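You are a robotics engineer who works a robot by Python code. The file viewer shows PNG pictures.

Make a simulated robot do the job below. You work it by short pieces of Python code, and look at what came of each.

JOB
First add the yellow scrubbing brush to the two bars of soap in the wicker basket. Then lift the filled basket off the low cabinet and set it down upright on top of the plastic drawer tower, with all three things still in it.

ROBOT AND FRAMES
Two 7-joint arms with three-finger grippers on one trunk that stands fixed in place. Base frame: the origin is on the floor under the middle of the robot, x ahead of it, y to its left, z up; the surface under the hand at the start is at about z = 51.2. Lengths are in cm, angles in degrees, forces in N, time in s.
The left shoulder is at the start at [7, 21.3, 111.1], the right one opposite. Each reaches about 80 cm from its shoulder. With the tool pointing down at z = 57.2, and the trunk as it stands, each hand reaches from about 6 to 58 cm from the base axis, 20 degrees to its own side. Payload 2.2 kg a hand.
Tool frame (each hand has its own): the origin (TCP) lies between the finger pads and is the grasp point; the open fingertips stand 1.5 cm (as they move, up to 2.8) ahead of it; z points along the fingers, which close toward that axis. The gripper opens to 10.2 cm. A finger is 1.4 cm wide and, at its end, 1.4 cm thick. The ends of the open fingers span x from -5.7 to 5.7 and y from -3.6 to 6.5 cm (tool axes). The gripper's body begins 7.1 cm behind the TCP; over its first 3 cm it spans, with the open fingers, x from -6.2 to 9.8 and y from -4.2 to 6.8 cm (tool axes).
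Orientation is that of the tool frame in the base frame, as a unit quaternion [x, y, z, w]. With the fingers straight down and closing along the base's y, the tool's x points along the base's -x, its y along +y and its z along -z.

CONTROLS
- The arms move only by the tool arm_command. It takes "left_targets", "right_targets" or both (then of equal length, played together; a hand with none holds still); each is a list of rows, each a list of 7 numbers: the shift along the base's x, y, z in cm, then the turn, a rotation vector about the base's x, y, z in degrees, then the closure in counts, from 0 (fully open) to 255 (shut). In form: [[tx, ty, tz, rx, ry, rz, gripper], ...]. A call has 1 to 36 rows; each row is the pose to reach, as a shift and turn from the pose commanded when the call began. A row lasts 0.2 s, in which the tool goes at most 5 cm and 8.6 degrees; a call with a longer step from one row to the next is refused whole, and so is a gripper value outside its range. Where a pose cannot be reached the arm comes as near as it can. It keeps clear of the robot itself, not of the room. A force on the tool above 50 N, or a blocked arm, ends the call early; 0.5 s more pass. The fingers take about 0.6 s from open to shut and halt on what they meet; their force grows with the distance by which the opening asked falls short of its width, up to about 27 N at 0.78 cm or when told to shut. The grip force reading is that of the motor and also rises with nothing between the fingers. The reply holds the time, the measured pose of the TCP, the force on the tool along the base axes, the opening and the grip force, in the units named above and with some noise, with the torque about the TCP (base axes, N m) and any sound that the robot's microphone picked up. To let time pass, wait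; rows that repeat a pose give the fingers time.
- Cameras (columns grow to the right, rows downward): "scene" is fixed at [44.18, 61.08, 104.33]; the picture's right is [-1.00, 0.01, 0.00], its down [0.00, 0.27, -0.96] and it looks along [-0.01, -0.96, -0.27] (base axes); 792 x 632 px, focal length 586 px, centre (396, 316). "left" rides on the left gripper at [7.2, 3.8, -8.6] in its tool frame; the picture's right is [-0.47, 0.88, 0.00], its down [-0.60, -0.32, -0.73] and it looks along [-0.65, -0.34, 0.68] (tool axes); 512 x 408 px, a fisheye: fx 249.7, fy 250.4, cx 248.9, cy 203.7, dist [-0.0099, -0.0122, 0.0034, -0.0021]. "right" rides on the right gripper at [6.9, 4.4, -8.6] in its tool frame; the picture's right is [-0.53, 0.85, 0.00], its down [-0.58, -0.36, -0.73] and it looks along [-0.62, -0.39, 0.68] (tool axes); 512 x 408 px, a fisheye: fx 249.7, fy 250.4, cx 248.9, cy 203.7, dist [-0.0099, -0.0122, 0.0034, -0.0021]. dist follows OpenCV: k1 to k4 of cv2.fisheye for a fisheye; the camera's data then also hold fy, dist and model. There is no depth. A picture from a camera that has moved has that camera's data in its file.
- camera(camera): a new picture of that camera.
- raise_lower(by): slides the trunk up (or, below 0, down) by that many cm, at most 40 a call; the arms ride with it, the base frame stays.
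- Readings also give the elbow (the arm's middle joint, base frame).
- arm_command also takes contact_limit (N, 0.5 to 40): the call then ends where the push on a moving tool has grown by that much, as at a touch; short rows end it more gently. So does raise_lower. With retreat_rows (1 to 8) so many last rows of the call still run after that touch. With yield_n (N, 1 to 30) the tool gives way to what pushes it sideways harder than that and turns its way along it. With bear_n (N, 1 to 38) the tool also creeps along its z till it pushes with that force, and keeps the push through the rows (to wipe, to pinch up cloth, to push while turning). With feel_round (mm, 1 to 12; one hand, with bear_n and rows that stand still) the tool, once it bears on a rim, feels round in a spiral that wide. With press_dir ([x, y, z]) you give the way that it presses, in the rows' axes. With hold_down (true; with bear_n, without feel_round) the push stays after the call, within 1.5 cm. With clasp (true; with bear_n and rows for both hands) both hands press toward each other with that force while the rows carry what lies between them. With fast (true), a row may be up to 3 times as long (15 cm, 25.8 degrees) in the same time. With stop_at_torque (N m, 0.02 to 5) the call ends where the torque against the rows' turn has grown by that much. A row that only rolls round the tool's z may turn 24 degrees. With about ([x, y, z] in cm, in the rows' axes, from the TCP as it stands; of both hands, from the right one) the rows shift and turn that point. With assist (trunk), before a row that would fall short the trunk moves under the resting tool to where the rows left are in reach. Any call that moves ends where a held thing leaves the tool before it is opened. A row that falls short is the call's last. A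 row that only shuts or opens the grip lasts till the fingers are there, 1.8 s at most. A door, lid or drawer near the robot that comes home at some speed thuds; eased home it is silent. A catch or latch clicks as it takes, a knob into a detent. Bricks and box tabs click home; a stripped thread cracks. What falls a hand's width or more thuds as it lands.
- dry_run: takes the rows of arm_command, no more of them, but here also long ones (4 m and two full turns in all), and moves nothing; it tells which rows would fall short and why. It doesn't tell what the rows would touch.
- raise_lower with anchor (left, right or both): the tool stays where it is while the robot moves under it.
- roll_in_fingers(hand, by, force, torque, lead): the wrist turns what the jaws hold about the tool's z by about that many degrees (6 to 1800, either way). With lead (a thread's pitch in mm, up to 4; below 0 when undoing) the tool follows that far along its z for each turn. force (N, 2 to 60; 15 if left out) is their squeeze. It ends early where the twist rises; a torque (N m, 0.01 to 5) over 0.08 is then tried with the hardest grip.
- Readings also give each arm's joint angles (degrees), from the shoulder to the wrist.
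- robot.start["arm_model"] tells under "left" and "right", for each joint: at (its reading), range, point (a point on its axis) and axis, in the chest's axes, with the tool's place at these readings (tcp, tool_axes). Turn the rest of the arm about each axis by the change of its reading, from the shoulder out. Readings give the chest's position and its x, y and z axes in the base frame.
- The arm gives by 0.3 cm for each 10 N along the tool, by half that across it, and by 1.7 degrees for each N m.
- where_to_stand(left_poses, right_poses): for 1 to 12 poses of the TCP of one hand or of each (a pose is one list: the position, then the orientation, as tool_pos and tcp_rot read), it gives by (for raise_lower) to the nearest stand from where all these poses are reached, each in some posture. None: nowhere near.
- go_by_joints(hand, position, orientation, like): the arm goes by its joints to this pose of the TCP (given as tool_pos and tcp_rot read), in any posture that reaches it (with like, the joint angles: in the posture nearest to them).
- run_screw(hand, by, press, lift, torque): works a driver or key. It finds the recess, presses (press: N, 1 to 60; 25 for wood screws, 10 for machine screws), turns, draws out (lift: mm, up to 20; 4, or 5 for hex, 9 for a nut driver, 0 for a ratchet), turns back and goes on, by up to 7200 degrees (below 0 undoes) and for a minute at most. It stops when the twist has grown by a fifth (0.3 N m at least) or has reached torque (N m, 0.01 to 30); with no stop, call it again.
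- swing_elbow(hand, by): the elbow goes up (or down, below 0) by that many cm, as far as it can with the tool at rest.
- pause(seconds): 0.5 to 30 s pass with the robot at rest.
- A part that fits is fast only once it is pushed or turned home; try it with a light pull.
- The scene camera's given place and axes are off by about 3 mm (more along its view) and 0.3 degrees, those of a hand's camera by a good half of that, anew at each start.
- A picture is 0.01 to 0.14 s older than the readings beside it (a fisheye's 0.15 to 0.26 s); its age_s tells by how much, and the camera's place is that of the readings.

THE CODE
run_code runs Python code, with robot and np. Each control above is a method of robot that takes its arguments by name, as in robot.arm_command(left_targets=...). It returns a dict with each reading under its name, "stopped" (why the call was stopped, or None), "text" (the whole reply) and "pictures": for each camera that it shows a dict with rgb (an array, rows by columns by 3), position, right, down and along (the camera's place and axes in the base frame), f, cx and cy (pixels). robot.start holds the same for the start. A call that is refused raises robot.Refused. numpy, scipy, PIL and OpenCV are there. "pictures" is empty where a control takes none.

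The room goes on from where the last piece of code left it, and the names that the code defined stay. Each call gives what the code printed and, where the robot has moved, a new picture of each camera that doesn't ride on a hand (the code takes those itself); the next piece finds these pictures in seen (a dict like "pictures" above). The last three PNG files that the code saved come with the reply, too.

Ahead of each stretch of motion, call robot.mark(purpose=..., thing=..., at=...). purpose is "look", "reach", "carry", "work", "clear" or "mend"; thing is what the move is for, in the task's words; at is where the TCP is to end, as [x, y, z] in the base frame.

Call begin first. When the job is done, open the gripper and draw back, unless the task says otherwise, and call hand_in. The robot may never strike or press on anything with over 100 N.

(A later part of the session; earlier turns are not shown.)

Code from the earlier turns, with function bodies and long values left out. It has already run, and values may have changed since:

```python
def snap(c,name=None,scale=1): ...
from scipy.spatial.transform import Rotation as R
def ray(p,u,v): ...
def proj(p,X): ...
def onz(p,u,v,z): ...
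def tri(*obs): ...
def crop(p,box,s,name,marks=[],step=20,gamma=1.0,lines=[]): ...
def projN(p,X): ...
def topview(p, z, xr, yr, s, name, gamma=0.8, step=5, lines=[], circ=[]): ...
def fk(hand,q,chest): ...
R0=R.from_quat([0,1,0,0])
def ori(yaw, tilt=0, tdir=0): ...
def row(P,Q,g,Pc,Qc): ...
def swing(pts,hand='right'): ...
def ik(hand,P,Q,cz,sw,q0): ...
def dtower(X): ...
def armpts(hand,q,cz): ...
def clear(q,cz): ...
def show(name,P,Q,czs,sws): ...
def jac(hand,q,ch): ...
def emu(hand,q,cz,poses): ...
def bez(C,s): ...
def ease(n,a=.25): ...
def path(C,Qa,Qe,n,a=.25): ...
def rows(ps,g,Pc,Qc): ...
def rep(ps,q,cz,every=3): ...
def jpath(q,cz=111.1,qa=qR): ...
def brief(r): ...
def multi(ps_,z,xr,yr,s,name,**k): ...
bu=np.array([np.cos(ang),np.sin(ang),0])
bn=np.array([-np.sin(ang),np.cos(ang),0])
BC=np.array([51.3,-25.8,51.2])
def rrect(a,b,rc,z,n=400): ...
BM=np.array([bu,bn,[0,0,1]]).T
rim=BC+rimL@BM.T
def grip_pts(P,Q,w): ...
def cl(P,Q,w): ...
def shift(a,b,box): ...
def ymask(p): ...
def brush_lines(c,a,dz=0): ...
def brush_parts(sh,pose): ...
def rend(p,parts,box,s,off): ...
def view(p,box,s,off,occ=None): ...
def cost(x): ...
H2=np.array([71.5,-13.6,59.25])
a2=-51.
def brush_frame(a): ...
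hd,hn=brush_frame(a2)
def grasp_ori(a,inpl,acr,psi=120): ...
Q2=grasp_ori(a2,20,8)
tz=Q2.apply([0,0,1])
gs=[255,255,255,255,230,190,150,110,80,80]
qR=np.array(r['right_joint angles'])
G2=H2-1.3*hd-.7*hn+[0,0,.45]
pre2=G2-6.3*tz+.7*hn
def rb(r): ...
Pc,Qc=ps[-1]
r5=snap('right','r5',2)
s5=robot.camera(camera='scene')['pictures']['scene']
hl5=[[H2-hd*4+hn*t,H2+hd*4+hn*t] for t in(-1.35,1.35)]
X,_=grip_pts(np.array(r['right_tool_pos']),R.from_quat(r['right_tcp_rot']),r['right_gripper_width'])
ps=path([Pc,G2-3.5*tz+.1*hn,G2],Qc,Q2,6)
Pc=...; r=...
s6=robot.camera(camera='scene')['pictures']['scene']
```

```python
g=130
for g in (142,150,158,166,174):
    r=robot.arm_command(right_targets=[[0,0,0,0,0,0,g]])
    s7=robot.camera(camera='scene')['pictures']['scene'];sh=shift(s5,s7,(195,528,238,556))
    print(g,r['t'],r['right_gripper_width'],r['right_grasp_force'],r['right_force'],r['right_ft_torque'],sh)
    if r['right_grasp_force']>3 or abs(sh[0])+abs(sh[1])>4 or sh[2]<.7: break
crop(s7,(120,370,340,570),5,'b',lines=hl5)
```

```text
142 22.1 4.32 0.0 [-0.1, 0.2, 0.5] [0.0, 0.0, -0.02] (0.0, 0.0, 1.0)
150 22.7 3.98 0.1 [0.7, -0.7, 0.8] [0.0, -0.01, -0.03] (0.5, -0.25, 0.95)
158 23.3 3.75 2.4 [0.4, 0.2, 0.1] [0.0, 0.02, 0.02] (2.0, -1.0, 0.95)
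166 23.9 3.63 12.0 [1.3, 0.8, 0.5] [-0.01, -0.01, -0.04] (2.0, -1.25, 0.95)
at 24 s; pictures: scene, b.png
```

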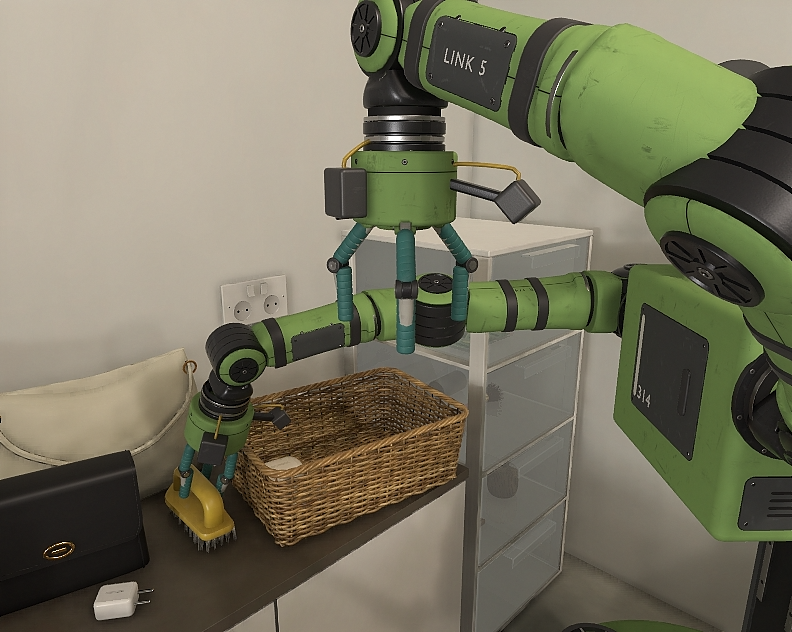

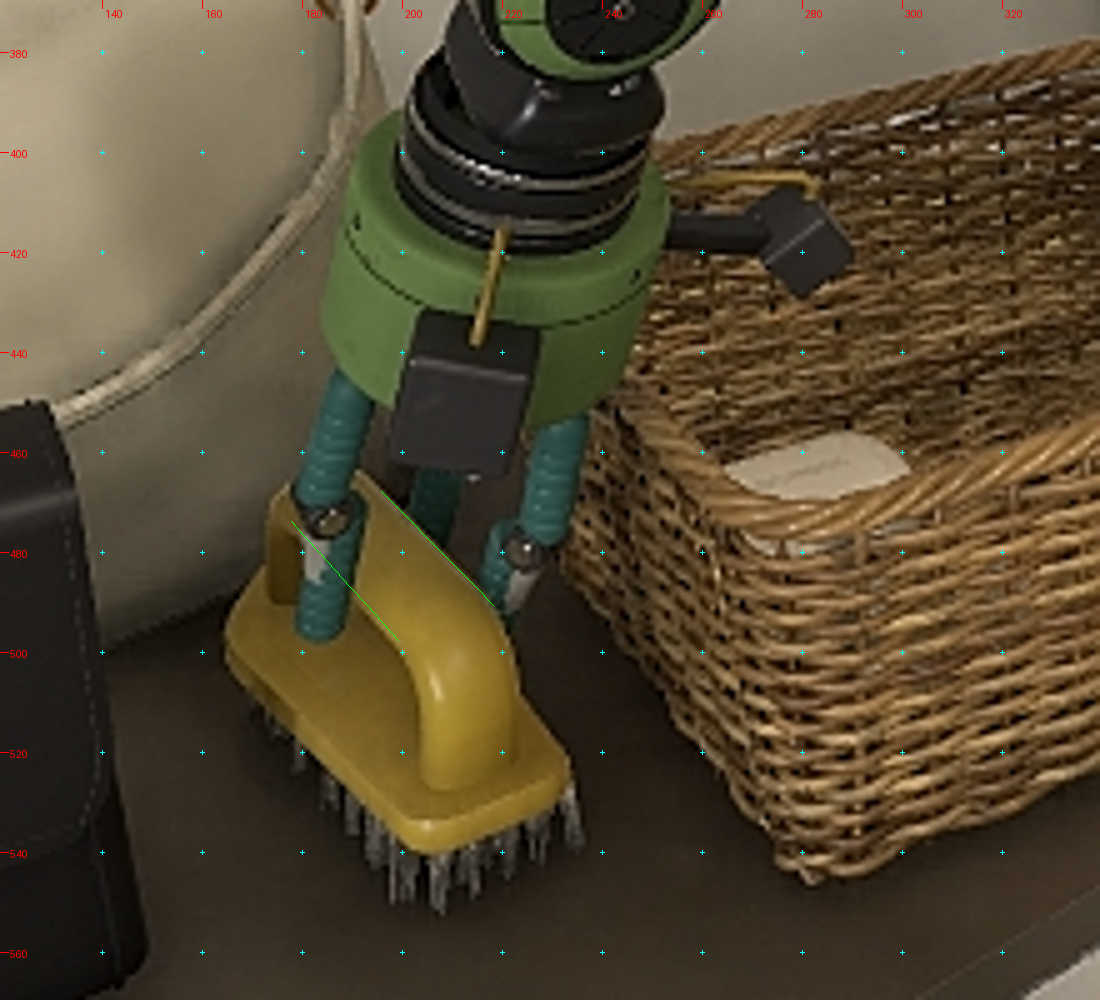

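```python
gB=166
# place: brush crosswise, its middle 4 cm right of the basket's middle
aP=-56.3;dP,nP=brush_frame(aP);QP=R.from_euler('z',aP-(-50),degrees=True)*Q2
PP=BC-4.0*bu-(0.8+1.4)*dP-.6*nP;PP[2]=G2[2]+.8
print(PP)
robot.mark(purpose='carry',thing='yellow scrubbing brush',at=[float(v) for v in PP])
r=robot.raise_lower(by=17);rb(r)
Pc=Pc+[0,0,17]
r8=snap('right','r8',2)
qR=np.array(r['right_joint angles'])
ps=path([Pc,[60,-19,78],[PP[0],PP[1],76]],Qc,QP,10);q_=rep(ps,qR,100.1)
for cz in (118,121,124):
    q2=rep([(ps[-1][0]-[0,0,(cz-100.1)*s],QP) for s in np.linspace(0,1,5)],q_,100.1,9)
    print(cz);rep(path([ps[-1][0],PP],QP,QP,6),q2,cz)
```

```text
[ 46.2523533 -26.5219853  60.5      ]
{'stopped': None, 't': 26.7, 'right_tool_pos': [69.92, -13.08, 76.64], 'right_tcp_rot': [-0.546, 0.817, -0.167, 0.081], 'right_force': [-0.1, 0.6, -1.0], 'right_ft_torque': [0.02, 0.03, 0.05], 'right_gripper_width': 3.63, 'right_grasp_force': 11.0, 'right_joint angles': [91.2, 0.6, -110.5, 28.5, 89.9, -70.2, -36.7], 'right_elbow': [37.15, -19.05, 99.67], 'trunk travel left (down, up)': [-53.9, 40.1], 'chest position': [-0.01, -0.07, 100.08]}
r8 {'position': array([ 60.86, -16.3 ,  83.43]), 'right': array([-0.5232,  0.7847, -0.3325]), 'down': array([0.3096, 0.5384, 0.7838]), 'along': array([ 0.794 ,  0.307 , -0.5247]), 'f': 249.7, 'cx': 248.9, 'cy': 203.7, 'fy': 250.4, 'dist': array([-0.0099, -0.0122,  0.0034, -0.0021]), 'model': 'fisheye', 'age_s': 0.214}
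   0 [ 70. -13.  77.] [  92.    3. -111.   35.   89.  -70.  -33.] elb [ 37. -20. 100.] sw 21.0 [14.4, 21.4] 0.0
   3 [ 61. -18.  77.] [ 102.   26. -116.   79.   83.  -70.  -10.] elb [ 35. -32. 105.] sw 23.0 [11.0, 23.1] 0.01
   6 [ 52. -23.  77.] [ 108.   43. -121.  108.   75.  -72.    5.] elb [ 30. -40. 106.] sw 22.0 [10.4, 27.2] 0.01
   9 [ 46. -27.  76.] [ 111.   53. -124.  122.   70.  -75.   10.] elb [ 26. -44. 106.] sw 20.0 [8.8, 30.2] 0.01
   0 [ 46. -27.  76.] [ 111.   53. -124.  122.   70.  -75.   10.] elb [ 26. -44. 106.] sw 20.0 [8.8, 30.2] 0.01
   4 [ 46. -27.  58.] [  86.   43. -130.  106.   48.  -59.   23.] elb [ 30. -40.  97.] sw 28.0 [0.3, 30.7] 0.0
118
   0 [ 46. -27.  75.] [  84.   42. -130.  104.   47.  -58.   24.] elb [ 30. -40. 114.] sw 29.0 [9.7, 30.7] 0.0
   3 [ 46. -27.  65.] [  69.   34. -130.   84.   41.  -48.   27.] elb [ 31. -36. 107.] sw 33.0 [8.7, 30.7] 0.0
   5 [ 46. -27.  61.] [  63.   29. -130.   73.   40.  -43.   27.] elb [ 31. -34. 104.] sw 35.0 [7.1, 30.7] 0.0
   0 [ 46. -27.  76.] [ 111.   53. -124.  122.   70.  -75.   10.] elb [ 26. -44. 106.] sw 20.0 [8.8, 30.2] 0.01
   4 [ 46. -27.  55.] [  81.   41. -130.  101.   45.  -56.   24.] elb [ 31. -39.  95.] sw 30.0 [-0.8, 30.7] 0.01
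121
   0 [ 46. -27.  75.] [  80.   40. -130.   99.   45.  -55.   25.] elb [ 31. -39. 115.] sw 30.0 [9.7, 30.7] 0.0
   3 [ 46. -27.  65.] [  65.   30. -130.   77.   40.  -44.   27.] elb [ 31. -35. 108.] sw 34.0 [9.4, 30.7] 0.01
   5 [ 46. -27.  61.] [  58.   25. -130.   64.   41.  -38.   26.] elb [ 30. -32. 104.] sw 36.0 [8.0, 30.7] 0.0
   0 [ 46. -27.  76.] [ 111.   53. -124.  122.   70.  -75.   10.] elb [ 26. -44. 106.] sw 20.0 [8.8, 30.2] 0.01
   4 [ 46. -27.  52.] [  77.   39. -130.   95.   43.  -53.   26.] elb [ 31. -38.  93.] sw 31.0 [-1.5, 30.7] 0.0
124
   0 [ 46. -27.  75.] [  75.   37. -130.   93.   43.  -52.   26.] elb [ 31. -38. 116.] sw 32.0 [9.7, 30.7] 0.0
   3 [ 46. -27.  65.] [  60.   27. -130.   68.   41.  -40.   26.] elb [ 30. -33. 109.] sw 36.0 [9.7, 30.7] 0.01
   5 [ 46. -27.  61.] [  53.   20. -130.   52.   44.  -33.   22.] elb [ 29. -30. 105.] sw 38.0 [8.9, 30.7] 0.0
at 27 s; pictures: scene, r8.png
```

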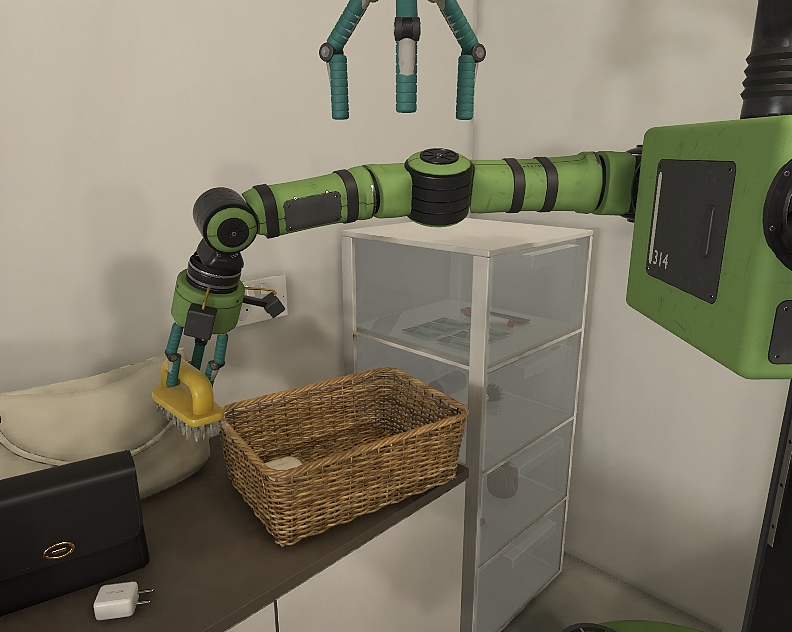

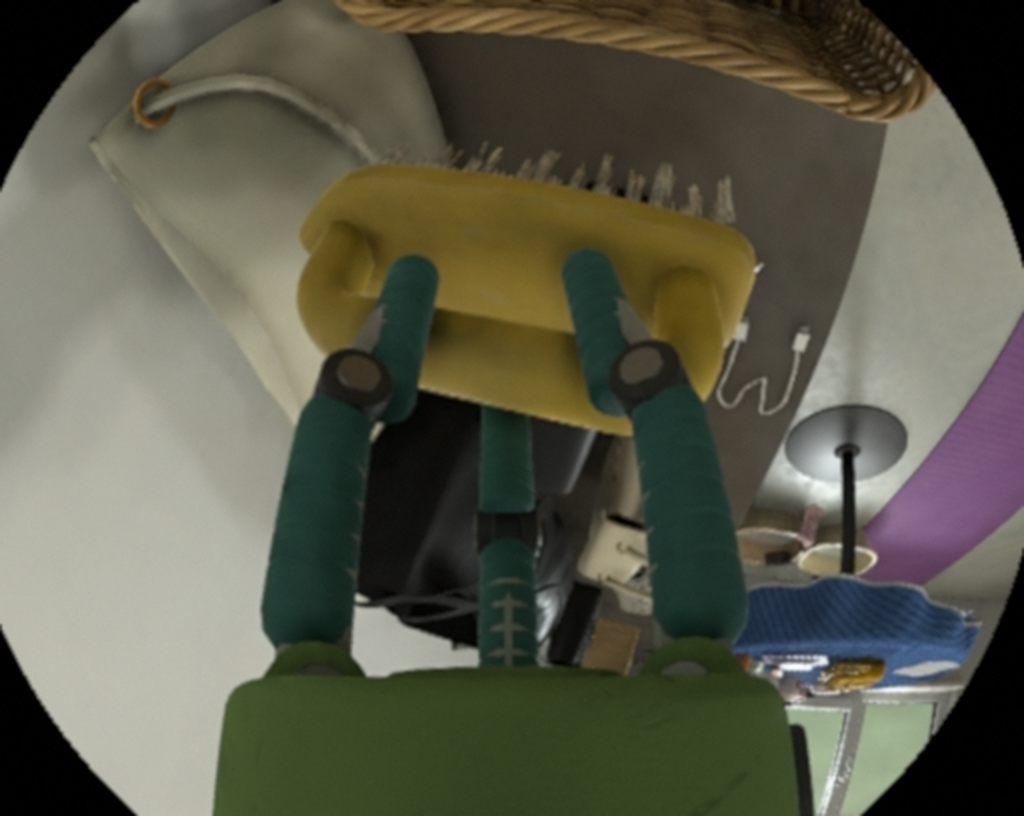

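```python
PP=BC-3.0*bu-(0.8+1.4)*dP-.6*nP;PP[2]=G2[2]+.8
ps=path([Pc,[60,-19,78],[PP[0],PP[1],75]],Qc,QP,11)
r=robot.arm_command(right_targets=rows(ps,gB,Pc,Qc));rb(r);Pc,Qc=ps[-1]
if r['stopped'] is None:
    r=robot.raise_lower(by=18,anchor='right');rb(r)
r9=snap('right','r9',2);l9=robot.camera(camera='left')['pictures']['left'];s9=robot.camera(camera='scene')['pictures']['scene']
Ht=np.array(r['right_tool_pos'])+1.4*dP+.6*nP
def bl(c,a,dz):
    d,n=brush_frame(a);c=np.array([c[0],c[1],dz]);T=lambda s,t,z:c+d*s+n*t+[0,0,z]
    return [[T(*q,54.5) for q in [(-7.2,-1.8),(-7.2,1.8),(-6.7,2.3),(4.7,3.2),(5.9,2.9),(8.8,0),(5.9,-2.9),(4.7,-3.2),(-6.7,-2.3),(-7.2,-1.8)]]]
L=bl(Ht,aP,r['right_tool_pos'][2]-59.7)
floorL=[list(BC+rrect(15.2,10.0,1.8,.8,60)@BM.T)]
crop(s9,(200,260,480,560),4,'a',lines=L)
crop(l9,(80,50,240,190),7,'b',lines=L+floorL,gamma=.7)
crop(r9,(0,0,512,300),2.8,'r9',lines=L+floorL+bl(Ht,aP,-2.5),gamma=.7)
```

```text
{'stopped': None, 't': 29.3, 'right_tool_pos': [46.77, -26.11, 75.02], 'right_tcp_rot': [-0.503, 0.844, -0.171, 0.073], 'right_force': [-0.4, -0.5, -1.1], 'right_ft_torque': [0.02, 0.04, -0.01], 'right_gripper_width': 3.63, 'right_grasp_force': 10.7, 'right_joint angles': [108.1, 52.3, -122.9, 120.1, 68.6, -73.9, 10.2], 'right_elbow': [26.79, -43.89, 104.63], "right joints allow a turn about the tool's z of": [170.0, -190.0], 'trunk travel left (down, up)': [-53.9, 40.1], 'chest position': [-0.02, -0.07, 100.07]}
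{'stopped': None, 't': 32.5, 'right_tool_pos': [46.79, -26.15, 74.98], 'right_tcp_rot': [-0.503, 0.845, -0.17, 0.072], 'right_force': [0.0, 0.4, -0.6], 'right_ft_torque': [-0.01, 0.01, -0.02], 'right_gripper_width': 3.63, 'right_grasp_force': 10.7, 'right_joint angles': [83.5, 41.7, -129.2, 102.2, 47.9, -57.5, 22.3], 'right_elbow': [30.85, -39.43, 113.84], 'trunk travel left (down, up)': [-71.9, 22.1], 'chest position': [-0.02, -0.09, 118.1]}
r9 {'position': array([ 37.5 , -28.39,  81.71]), 'right': array([-0.4376,  0.8362, -0.3307]), 'down': array([0.3637, 0.501 , 0.7853]), 'along': array([ 0.8223,  0.2234, -0.5234]), 'f': 249.7, 'cx': 248.9, 'cy': 203.7, 'fy': 250.4, 'dist': array([-0.0099, -0.0122,  0.0034, -0.0021]), 'model': 'fisheye', 'age_s': 0.217}
at 32 s; pictures: scene, a.png, b.png, r9.png
```

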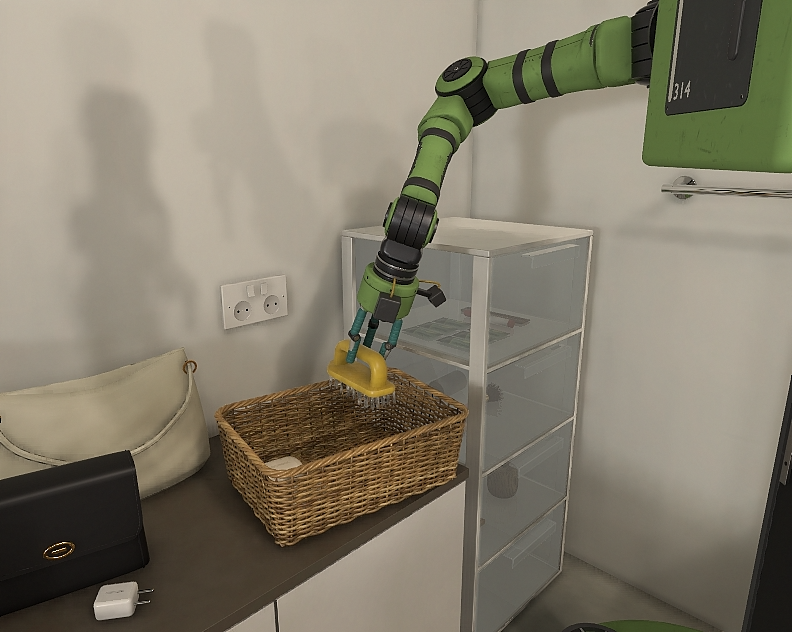

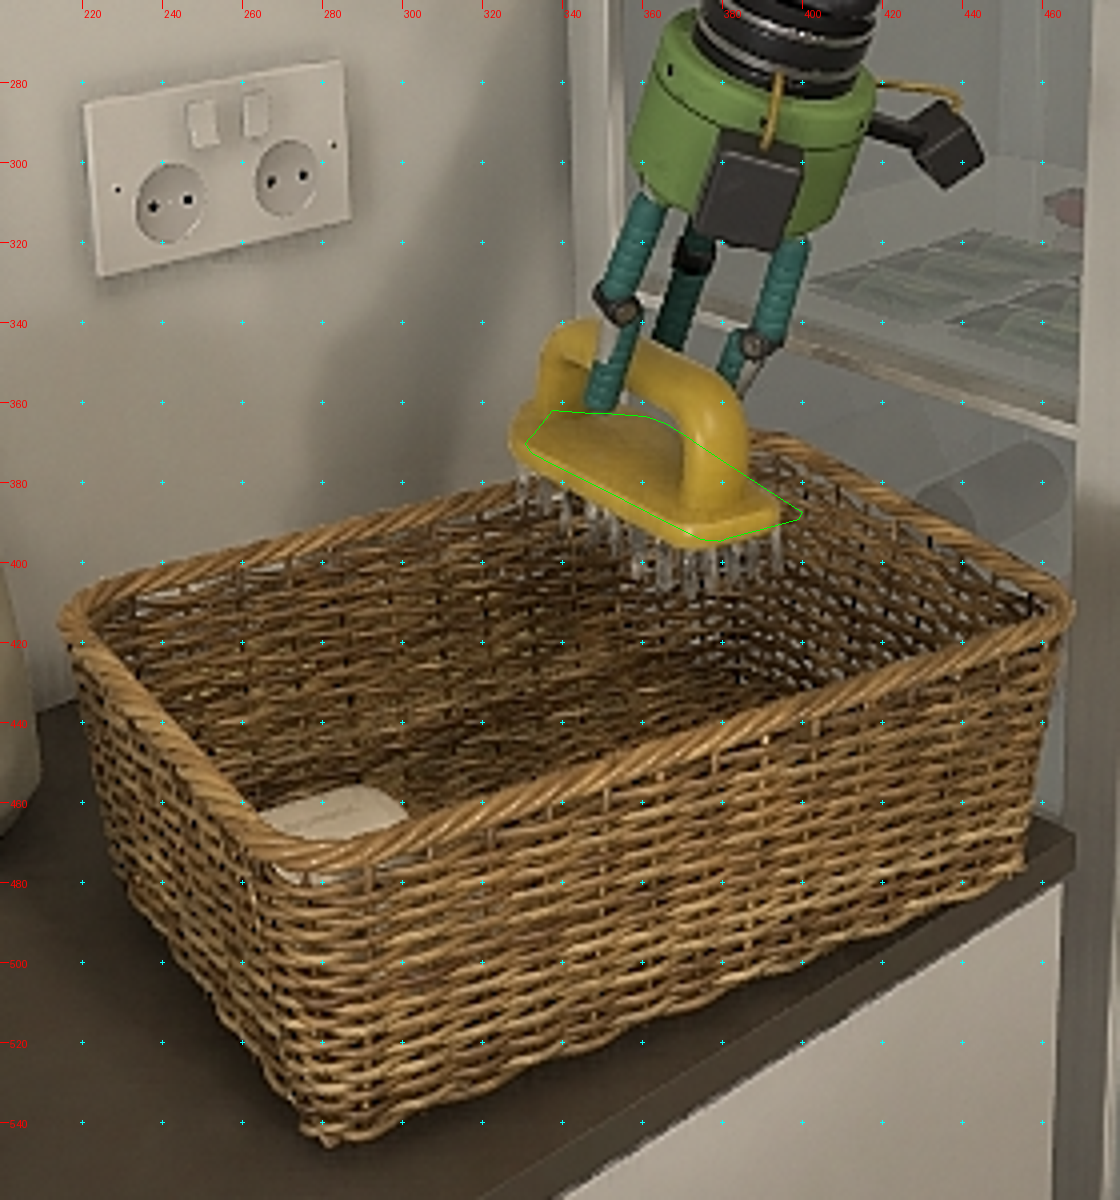

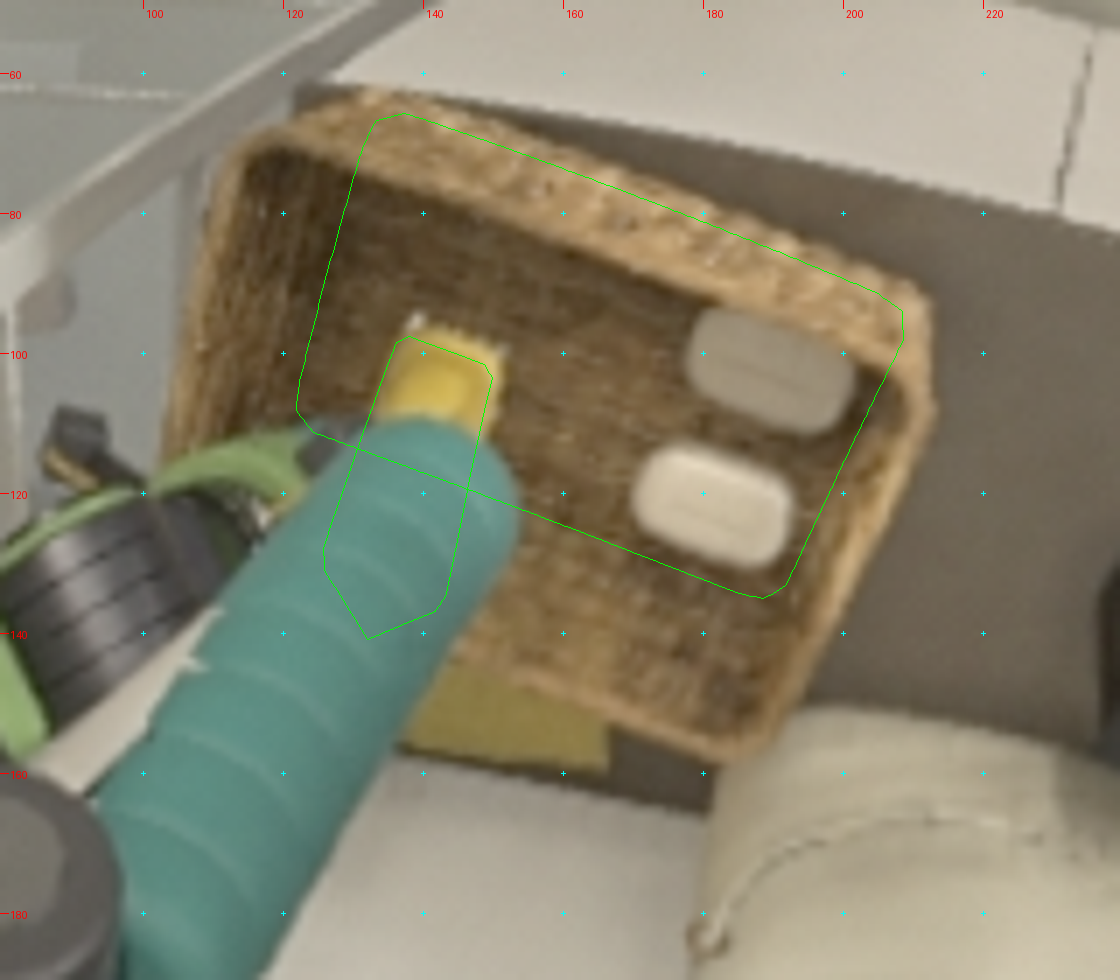

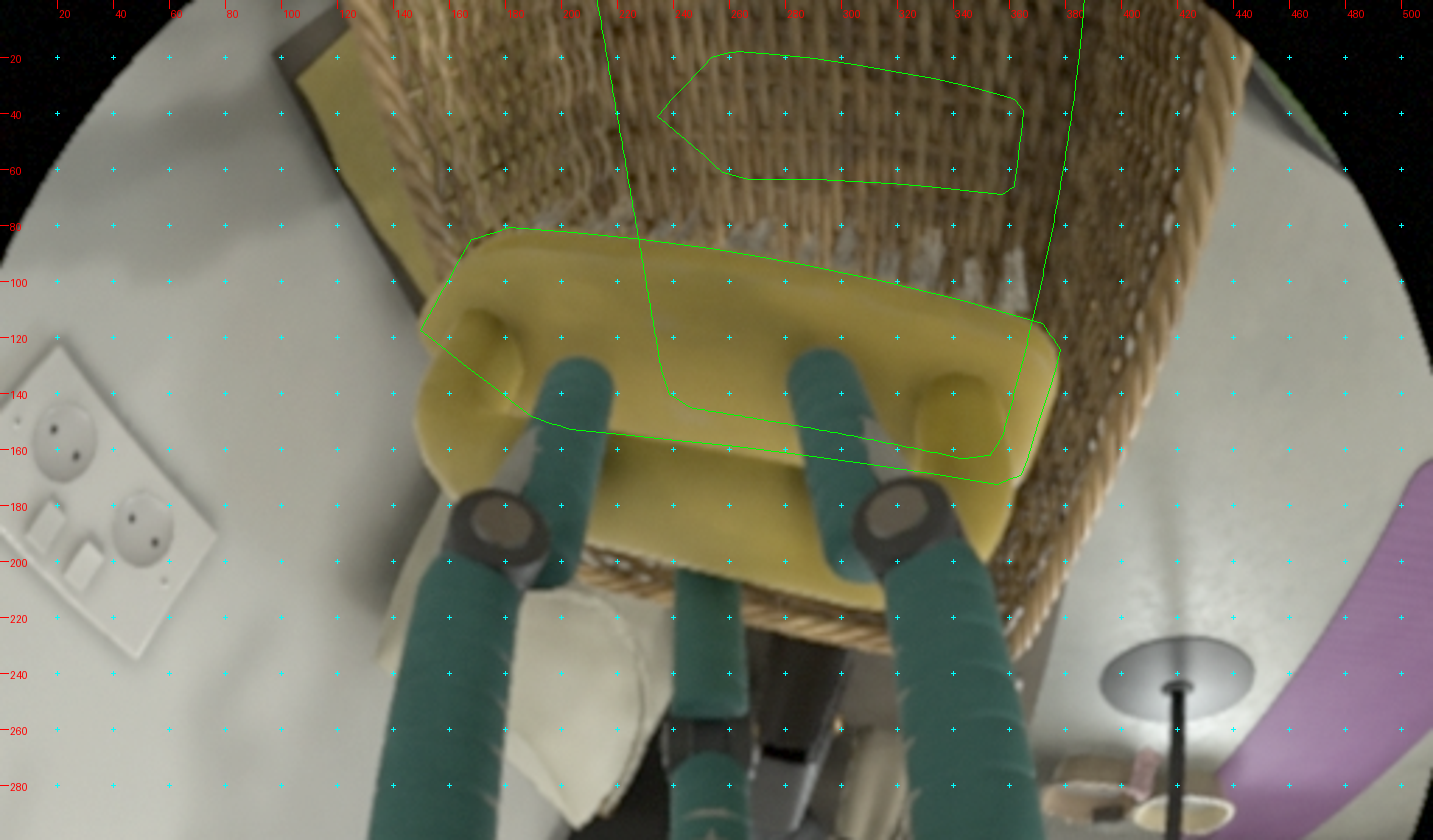

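```python
P1=np.array([PP[0],PP[1],62.2])
ps=path([Pc,P1],Qc,QP,7)
r=robot.arm_command(right_targets=rows(ps,gB,Pc,Qc));rb(r);Pc=P1
if r['stopped'] is None and abs(r['right_force'][2])<3:
    r=robot.arm_command(right_targets=[[0,0,-.3*i,0,0,0,gB] for i in range(1,9)],contact_limit=2.5);rb(r)
r10=snap('right','r10',2)
```

```text
{'stopped': None, 't': 34.2, 'right_tool_pos': [46.86, -25.97, 62.05], 'right_tcp_rot': [-0.503, 0.844, -0.171, 0.073], 'right_force': [0.0, -1.3, -1.8], 'right_ft_torque': [0.04, 0.02, 0.03], 'right_gripper_width': 3.63, 'right_grasp_force': 11.2, 'right_joint angles': [60.6, 32.3, -121.1, 75.6, 39.5, -47.3, 20.4], 'right_elbow': [29.7, -35.12, 103.62], "right joints allow a turn about the tool's z of": [240.0, -210.0], 'trunk travel left (down, up)': [-71.9, 22.1], 'chest position': [-0.01, -0.1, 118.13]}
{'stopped': "stopped in row 7 (right hand): the force on the tool changed by as much as was asked; the commanded pose now lies on the row's line, as far along as the tool got", 't': 36.1, 'right_tool_pos': [46.92, -26.04, 60.95], 'right_tcp_rot': [-0.502, 0.844, -0.171, 0.073], 'right_force': [1.0, 0.2, -0.9], 'right_ft_torque': [0.02, 0.03, 0.0], 'right_gripper_width': 3.63, 'right_grasp_force': 10.8, 'right_joint angles': [58.7, 30.7, -120.7, 72.0, 39.3, -45.9, 20.0], 'right_elbow': [29.6, -34.59, 102.68], "right joints allow a turn about the tool's z of": [240.0, -210.0], 'trunk travel left (down, up)': [-71.9, 22.1], 'chest position': [0.01, -0.11, 118.12], 'stopped in row 7 (right hand)': "the force on the tool changed by as much as was asked; the commanded pose now lies on the row's line, as far along as the tool got"}
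r10 {'position': array([ 37.49, -28.27,  67.67]), 'right': array([-0.4356,  0.8362, -0.3333]), 'down': array([0.3633, 0.5021, 0.7849]), 'along': array([ 0.8236,  0.2207, -0.5225]), 'f': 249.7, 'cx': 248.9, 'cy': 203.7, 'fy': 250.4, 'dist': array([-0.0099, -0.0122,  0.0034, -0.0021]), 'model': 'fisheye', 'age_s': 0.228}
at 36 s; pictures: scene, r10.png
```

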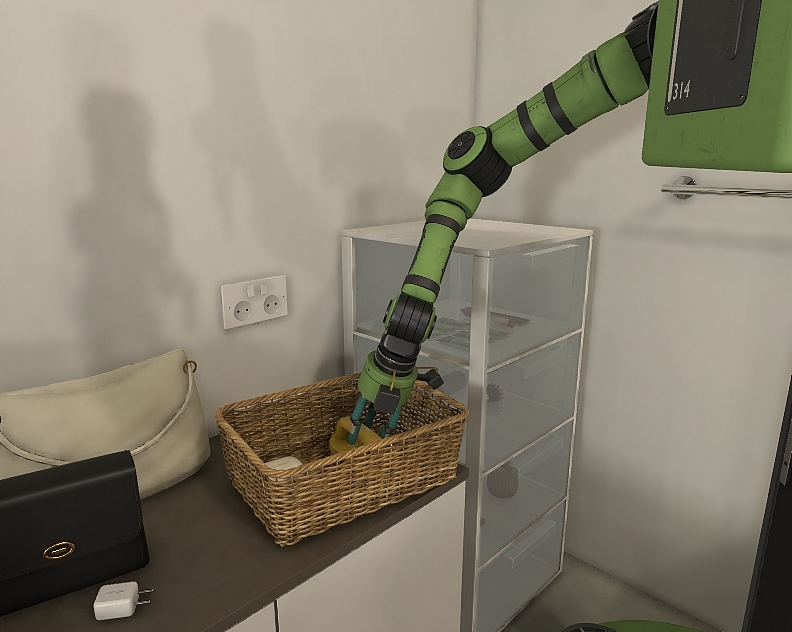

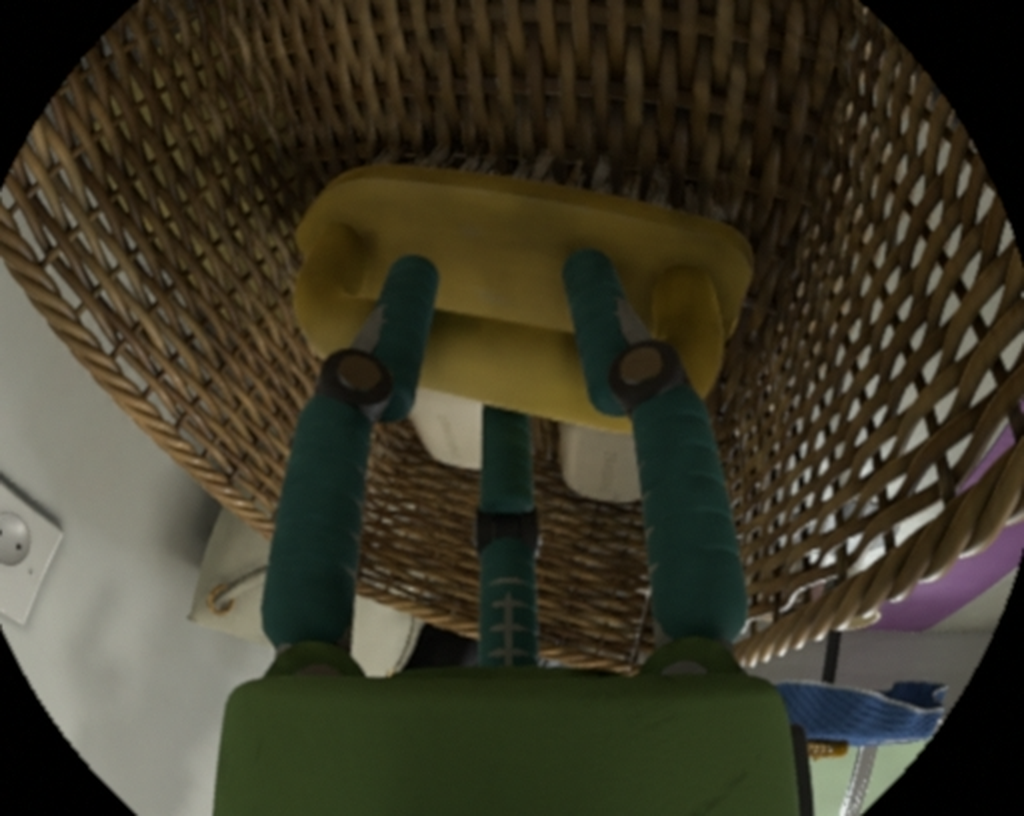

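```python
Pc=np.array([PP[0],PP[1],60.95])
QR=ori(93.7,7.4,-56.3);tzr=QR.apply([0,0,1])
GR=BC+2.3*bu+12.08*bn;GR[2]=61.3
preR=GR-8.7*tzr
ps=[(Pc,Qc)]*2+path([Pc,Pc+[0,0,12]+bn*2.5,preR],Qc,QR,9)
for P,Q in ps[1:]: print(P.round(1),cl(P,Q,6.3))
kw=dict(right_targets=rows(ps,[120]+[90]*10,Pc,Qc))
qR=np.array(r['right_joint angles']);rep(ps+[(GR,QR)],qR,118.1)
robot.mark(purpose='clear',thing='yellow scrubbing brush',at=[float(v) for v in preR])
assert min(cl(P,Q,6.3)['rim'] for P,Q in ps)>.9
r=robot.arm_command(**kw);rb(r);Pc,Qc=ps[-1]
r11=robot.camera(camera='right')['pictures']['right'];l11=robot.camera(camera='left')['pictures']['left'];s11=robot.camera(camera='scene')['pictures']['scene']
fr=[[BC+bu*s+bn*n+[0,0,z] for s in(-3,14)] for n,z in((12.1,13.2),(10.0,1.0))]
crop(r11,(0,0,512,408),2.6,'a',lines=fr,gamma=.7)
crop(l11,(80,50,240,190),7,'b',lines=[list(rim[::4])],gamma=.7)
crop(s11,(200,280,480,560),4,'c',lines=[list(rim[::4])])
```

```text
[ 47.1 -26.   61. ] {'rim': 2.34, 'wall': 3.4, 'handle': 20.57, 'low': 56.87}
[ 47.  -25.9  61.5] {'rim': 2.9, 'wall': 3.57, 'handle': 20.63, 'low': 57.48}
[ 46.8 -25.5  63.3] {'rim': 3.22, 'wall': 3.53, 'handle': 20.65, 'low': 59.29}
[ 46.5 -24.5  65.7] {'rim': 3.17, 'wall': 3.91, 'handle': 20.79, 'low': 61.9}
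[ 46.2 -23.1  68. ] {'rim': 3.43, 'wall': 3.88, 'handle': 20.93, 'low': 64.29}
[ 46.  -21.1  69.7] {'rim': 2.55, 'wall': 3.46, 'handle': 20.91, 'low': 66.13}
[ 45.9 -18.5  70.5] {'rim': 2.15, 'wall': 3.39, 'handle': 20.67, 'low': 67.09}
[ 45.9 -15.9  70.4] {'rim': 2.25, 'wall': 3.55, 'handle': 20.32, 'low': 67.22}
[ 45.9 -14.1  70.1] {'rim': 2.59, 'wall': 3.81, 'handle': 20.12, 'low': 66.98}
[ 45.9 -13.5  69.9] {'rim': 2.78, 'wall': 3.94, 'handle': 20.07, 'low': 66.86}
   0 [ 47. -26.  61.] [  59.   31. -121.   72.   40.  -46.   20.] elb [ 30. -35. 103.] sw 26.0 [6.3, 30.7] 0.0
   3 [ 47. -25.  63.] [  63.   33. -122.   78.   43.  -48.   15.] elb [ 30. -36. 105.] sw 26.0 [7.7, 30.7] 0.02
   6 [ 46. -21.  70.] [  74.   34. -123.   91.   56.  -54.   -3.] elb [ 32. -36. 109.] sw 24.0 [13.0, 30.7] 0.01
   9 [ 46. -14.  70.] [  75.   23. -122.   84.   69.  -56.  -18.] elb [ 34. -31. 109.] sw 21.0 [16.1, 30.7] 0.02
   11 [ 47. -14.  61.] [  62.   15. -122.   61.   71.  -47.  -29.] elb [ 33. -27. 103.] sw 22.0 [12.5, 30.7] 0.0
{'stopped': None, 't': 39.2, 'right_tool_pos': [45.66, -13.51, 69.67], 'right_tcp_rot': [0.726, -0.684, 0.064, 0.016], 'right_force': [0.5, 0.6, 0.1], 'right_ft_torque': [-0.03, 0.0, 0.01], 'right_gripper_width': 6.37, 'right_grasp_force': 0.0, 'right_joint angles': [73.1, 22.3, -120.6, 83.1, 68.5, -57.2, -19.2], 'right_elbow': [34.3, -30.42, 108.44], "right joints allow a turn about the tool's z of": [250.0, -150.0], 'trunk travel left (down, up)': [-71.9, 22.1], 'chest position': [-0.02, 0.04, 118.28]}
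at 39 s; pictures: scene, a.png, b.png, c.png
```

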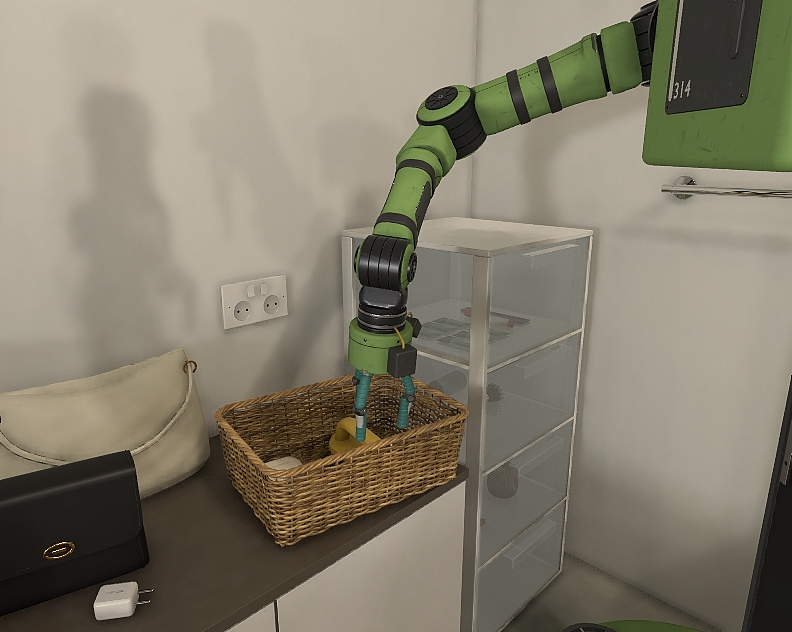

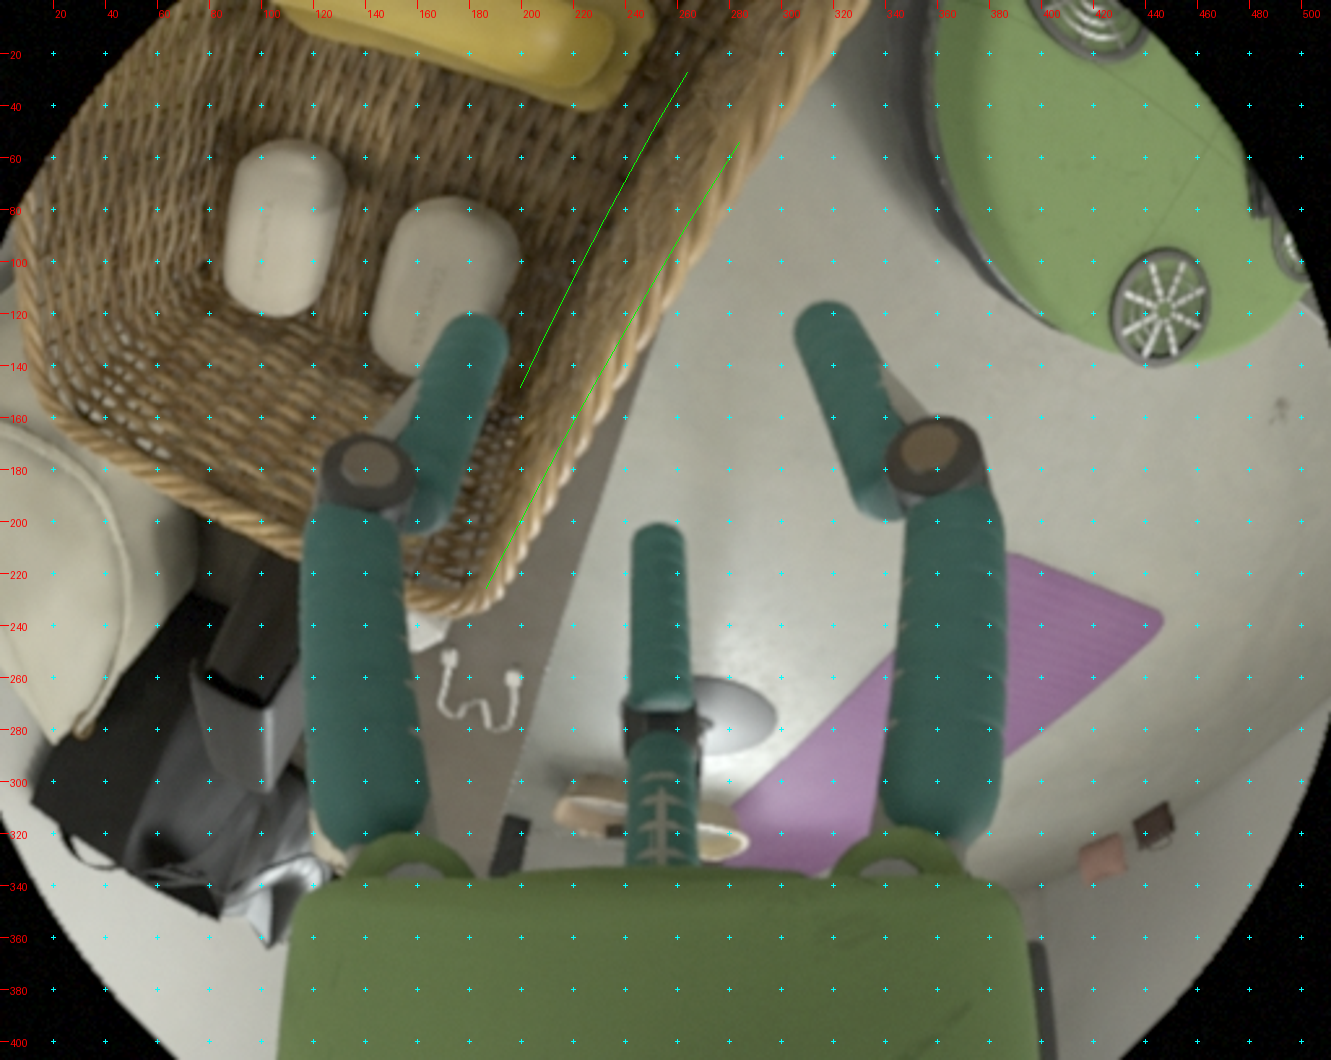

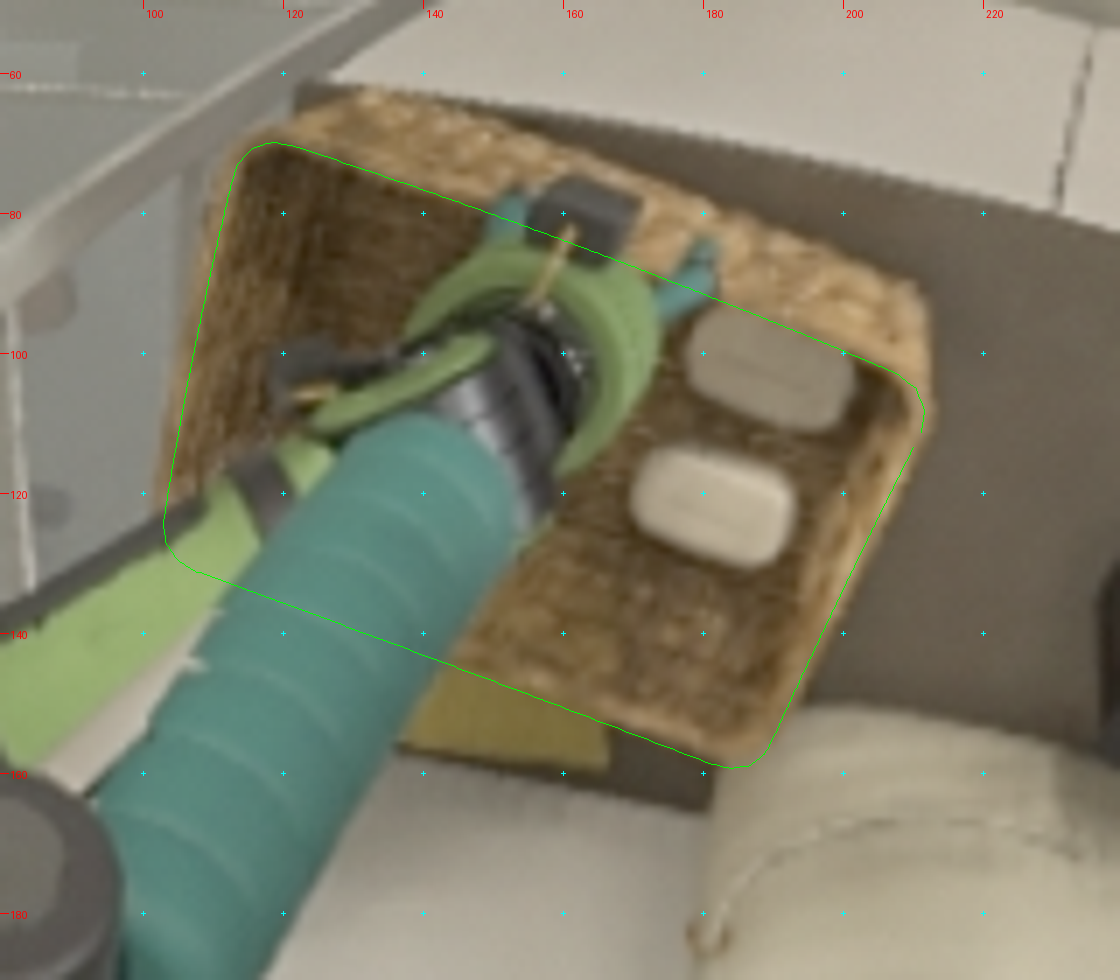

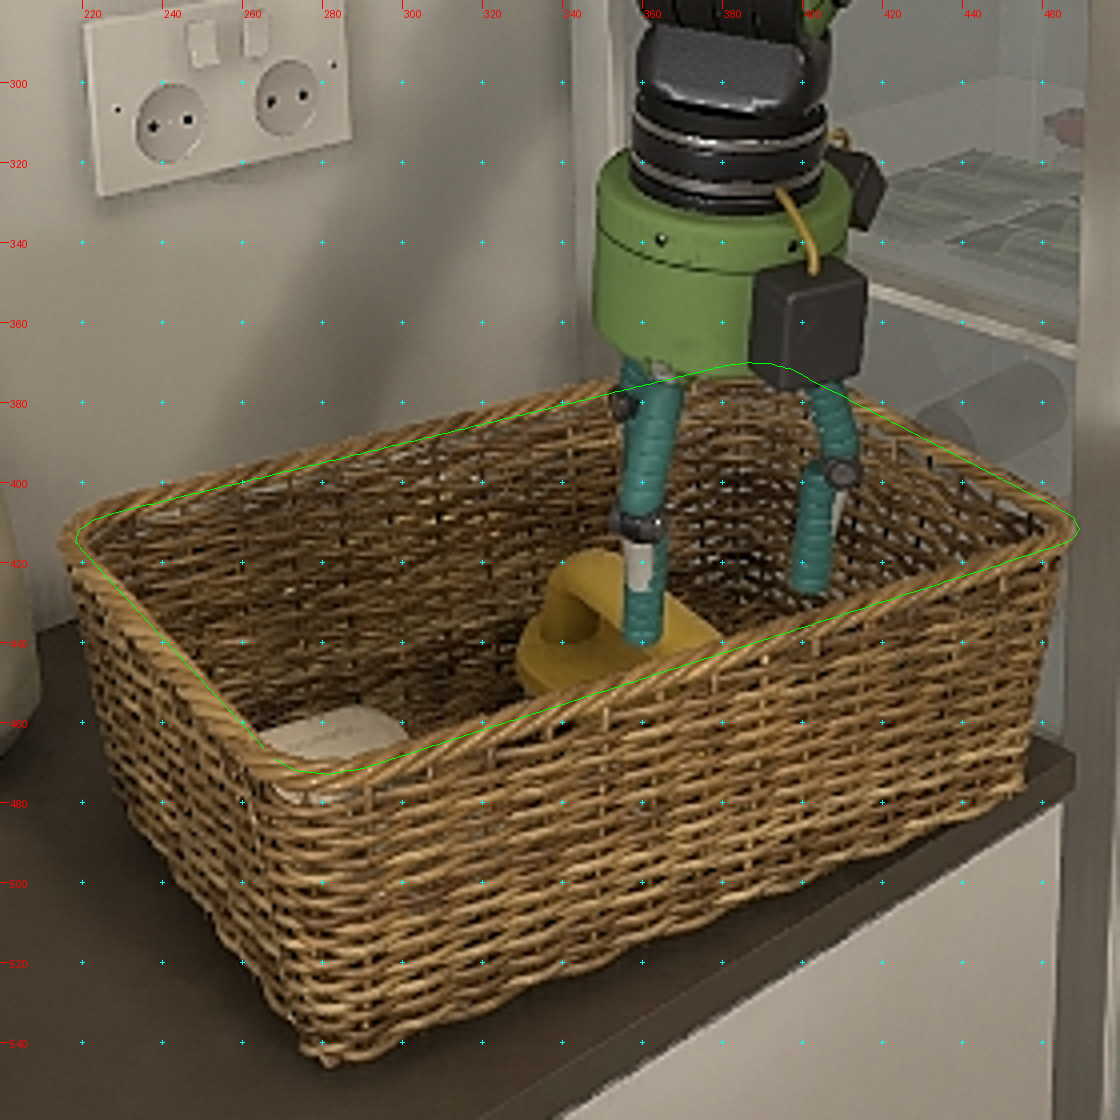

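```python
GR=BC+2.3*bu+12.15*bn;GR[2]=61.4
robot.mark(purpose='reach',thing='wicker basket',at=[float(v) for v in GR])
ps=path([Pc,GR],Qc,QR,6)
rw=rows(ps,[90,90,100,110,120,140],Pc,Qc)+rows([ps[-1]]*3,[170,195,210],Pc,Qc)
r=robot.arm_command(right_targets=rw);rb(r);Pc=GR.copy();g=210
s12=robot.camera(camera='scene')['pictures']['scene']
bx_=dict(bA=(275,500,310,535),bD=(425,425,460,465),bB=(215,402,245,430))
print([shift(s11,s12,b) for b in bx_.values()])
r12=robot.camera(camera='right')['pictures']['right']
crop(r12,(0,0,512,408),2.6,'a',gamma=.7)
crop(s12,(300,380,440,520),7,'c')
```

```text
{'stopped': None, 't': 42.2, 'right_tool_pos': [46.11, -14.44, 61.21], 'right_tcp_rot': [0.729, -0.681, 0.067, 0.015], 'right_force': [-0.3, 2.3, -0.6], 'right_mean force': [-0.19, 0.38, 0.09], 'right_ft_torque': [0.0, -0.01, 0.02], 'right_gripper_width': 1.61, 'right_grasp_force': 0.2, 'right_joint angles': [62.0, 15.6, -122.2, 62.4, 69.6, -47.5, -27.8], 'right_elbow': [32.53, -27.1, 102.57], "right joints allow a turn about the tool's z of": [250.0, -140.0], 'trunk travel left (down, up)': [-71.9, 22.1], 'chest position': [0.01, -0.02, 118.14]}
[(0.0, 0.0, 0.99), (0.0, 0.0, 0.97), (0.0, 0.0, 0.97)]
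at 42 s; pictures: scene, a.png, c.png
```

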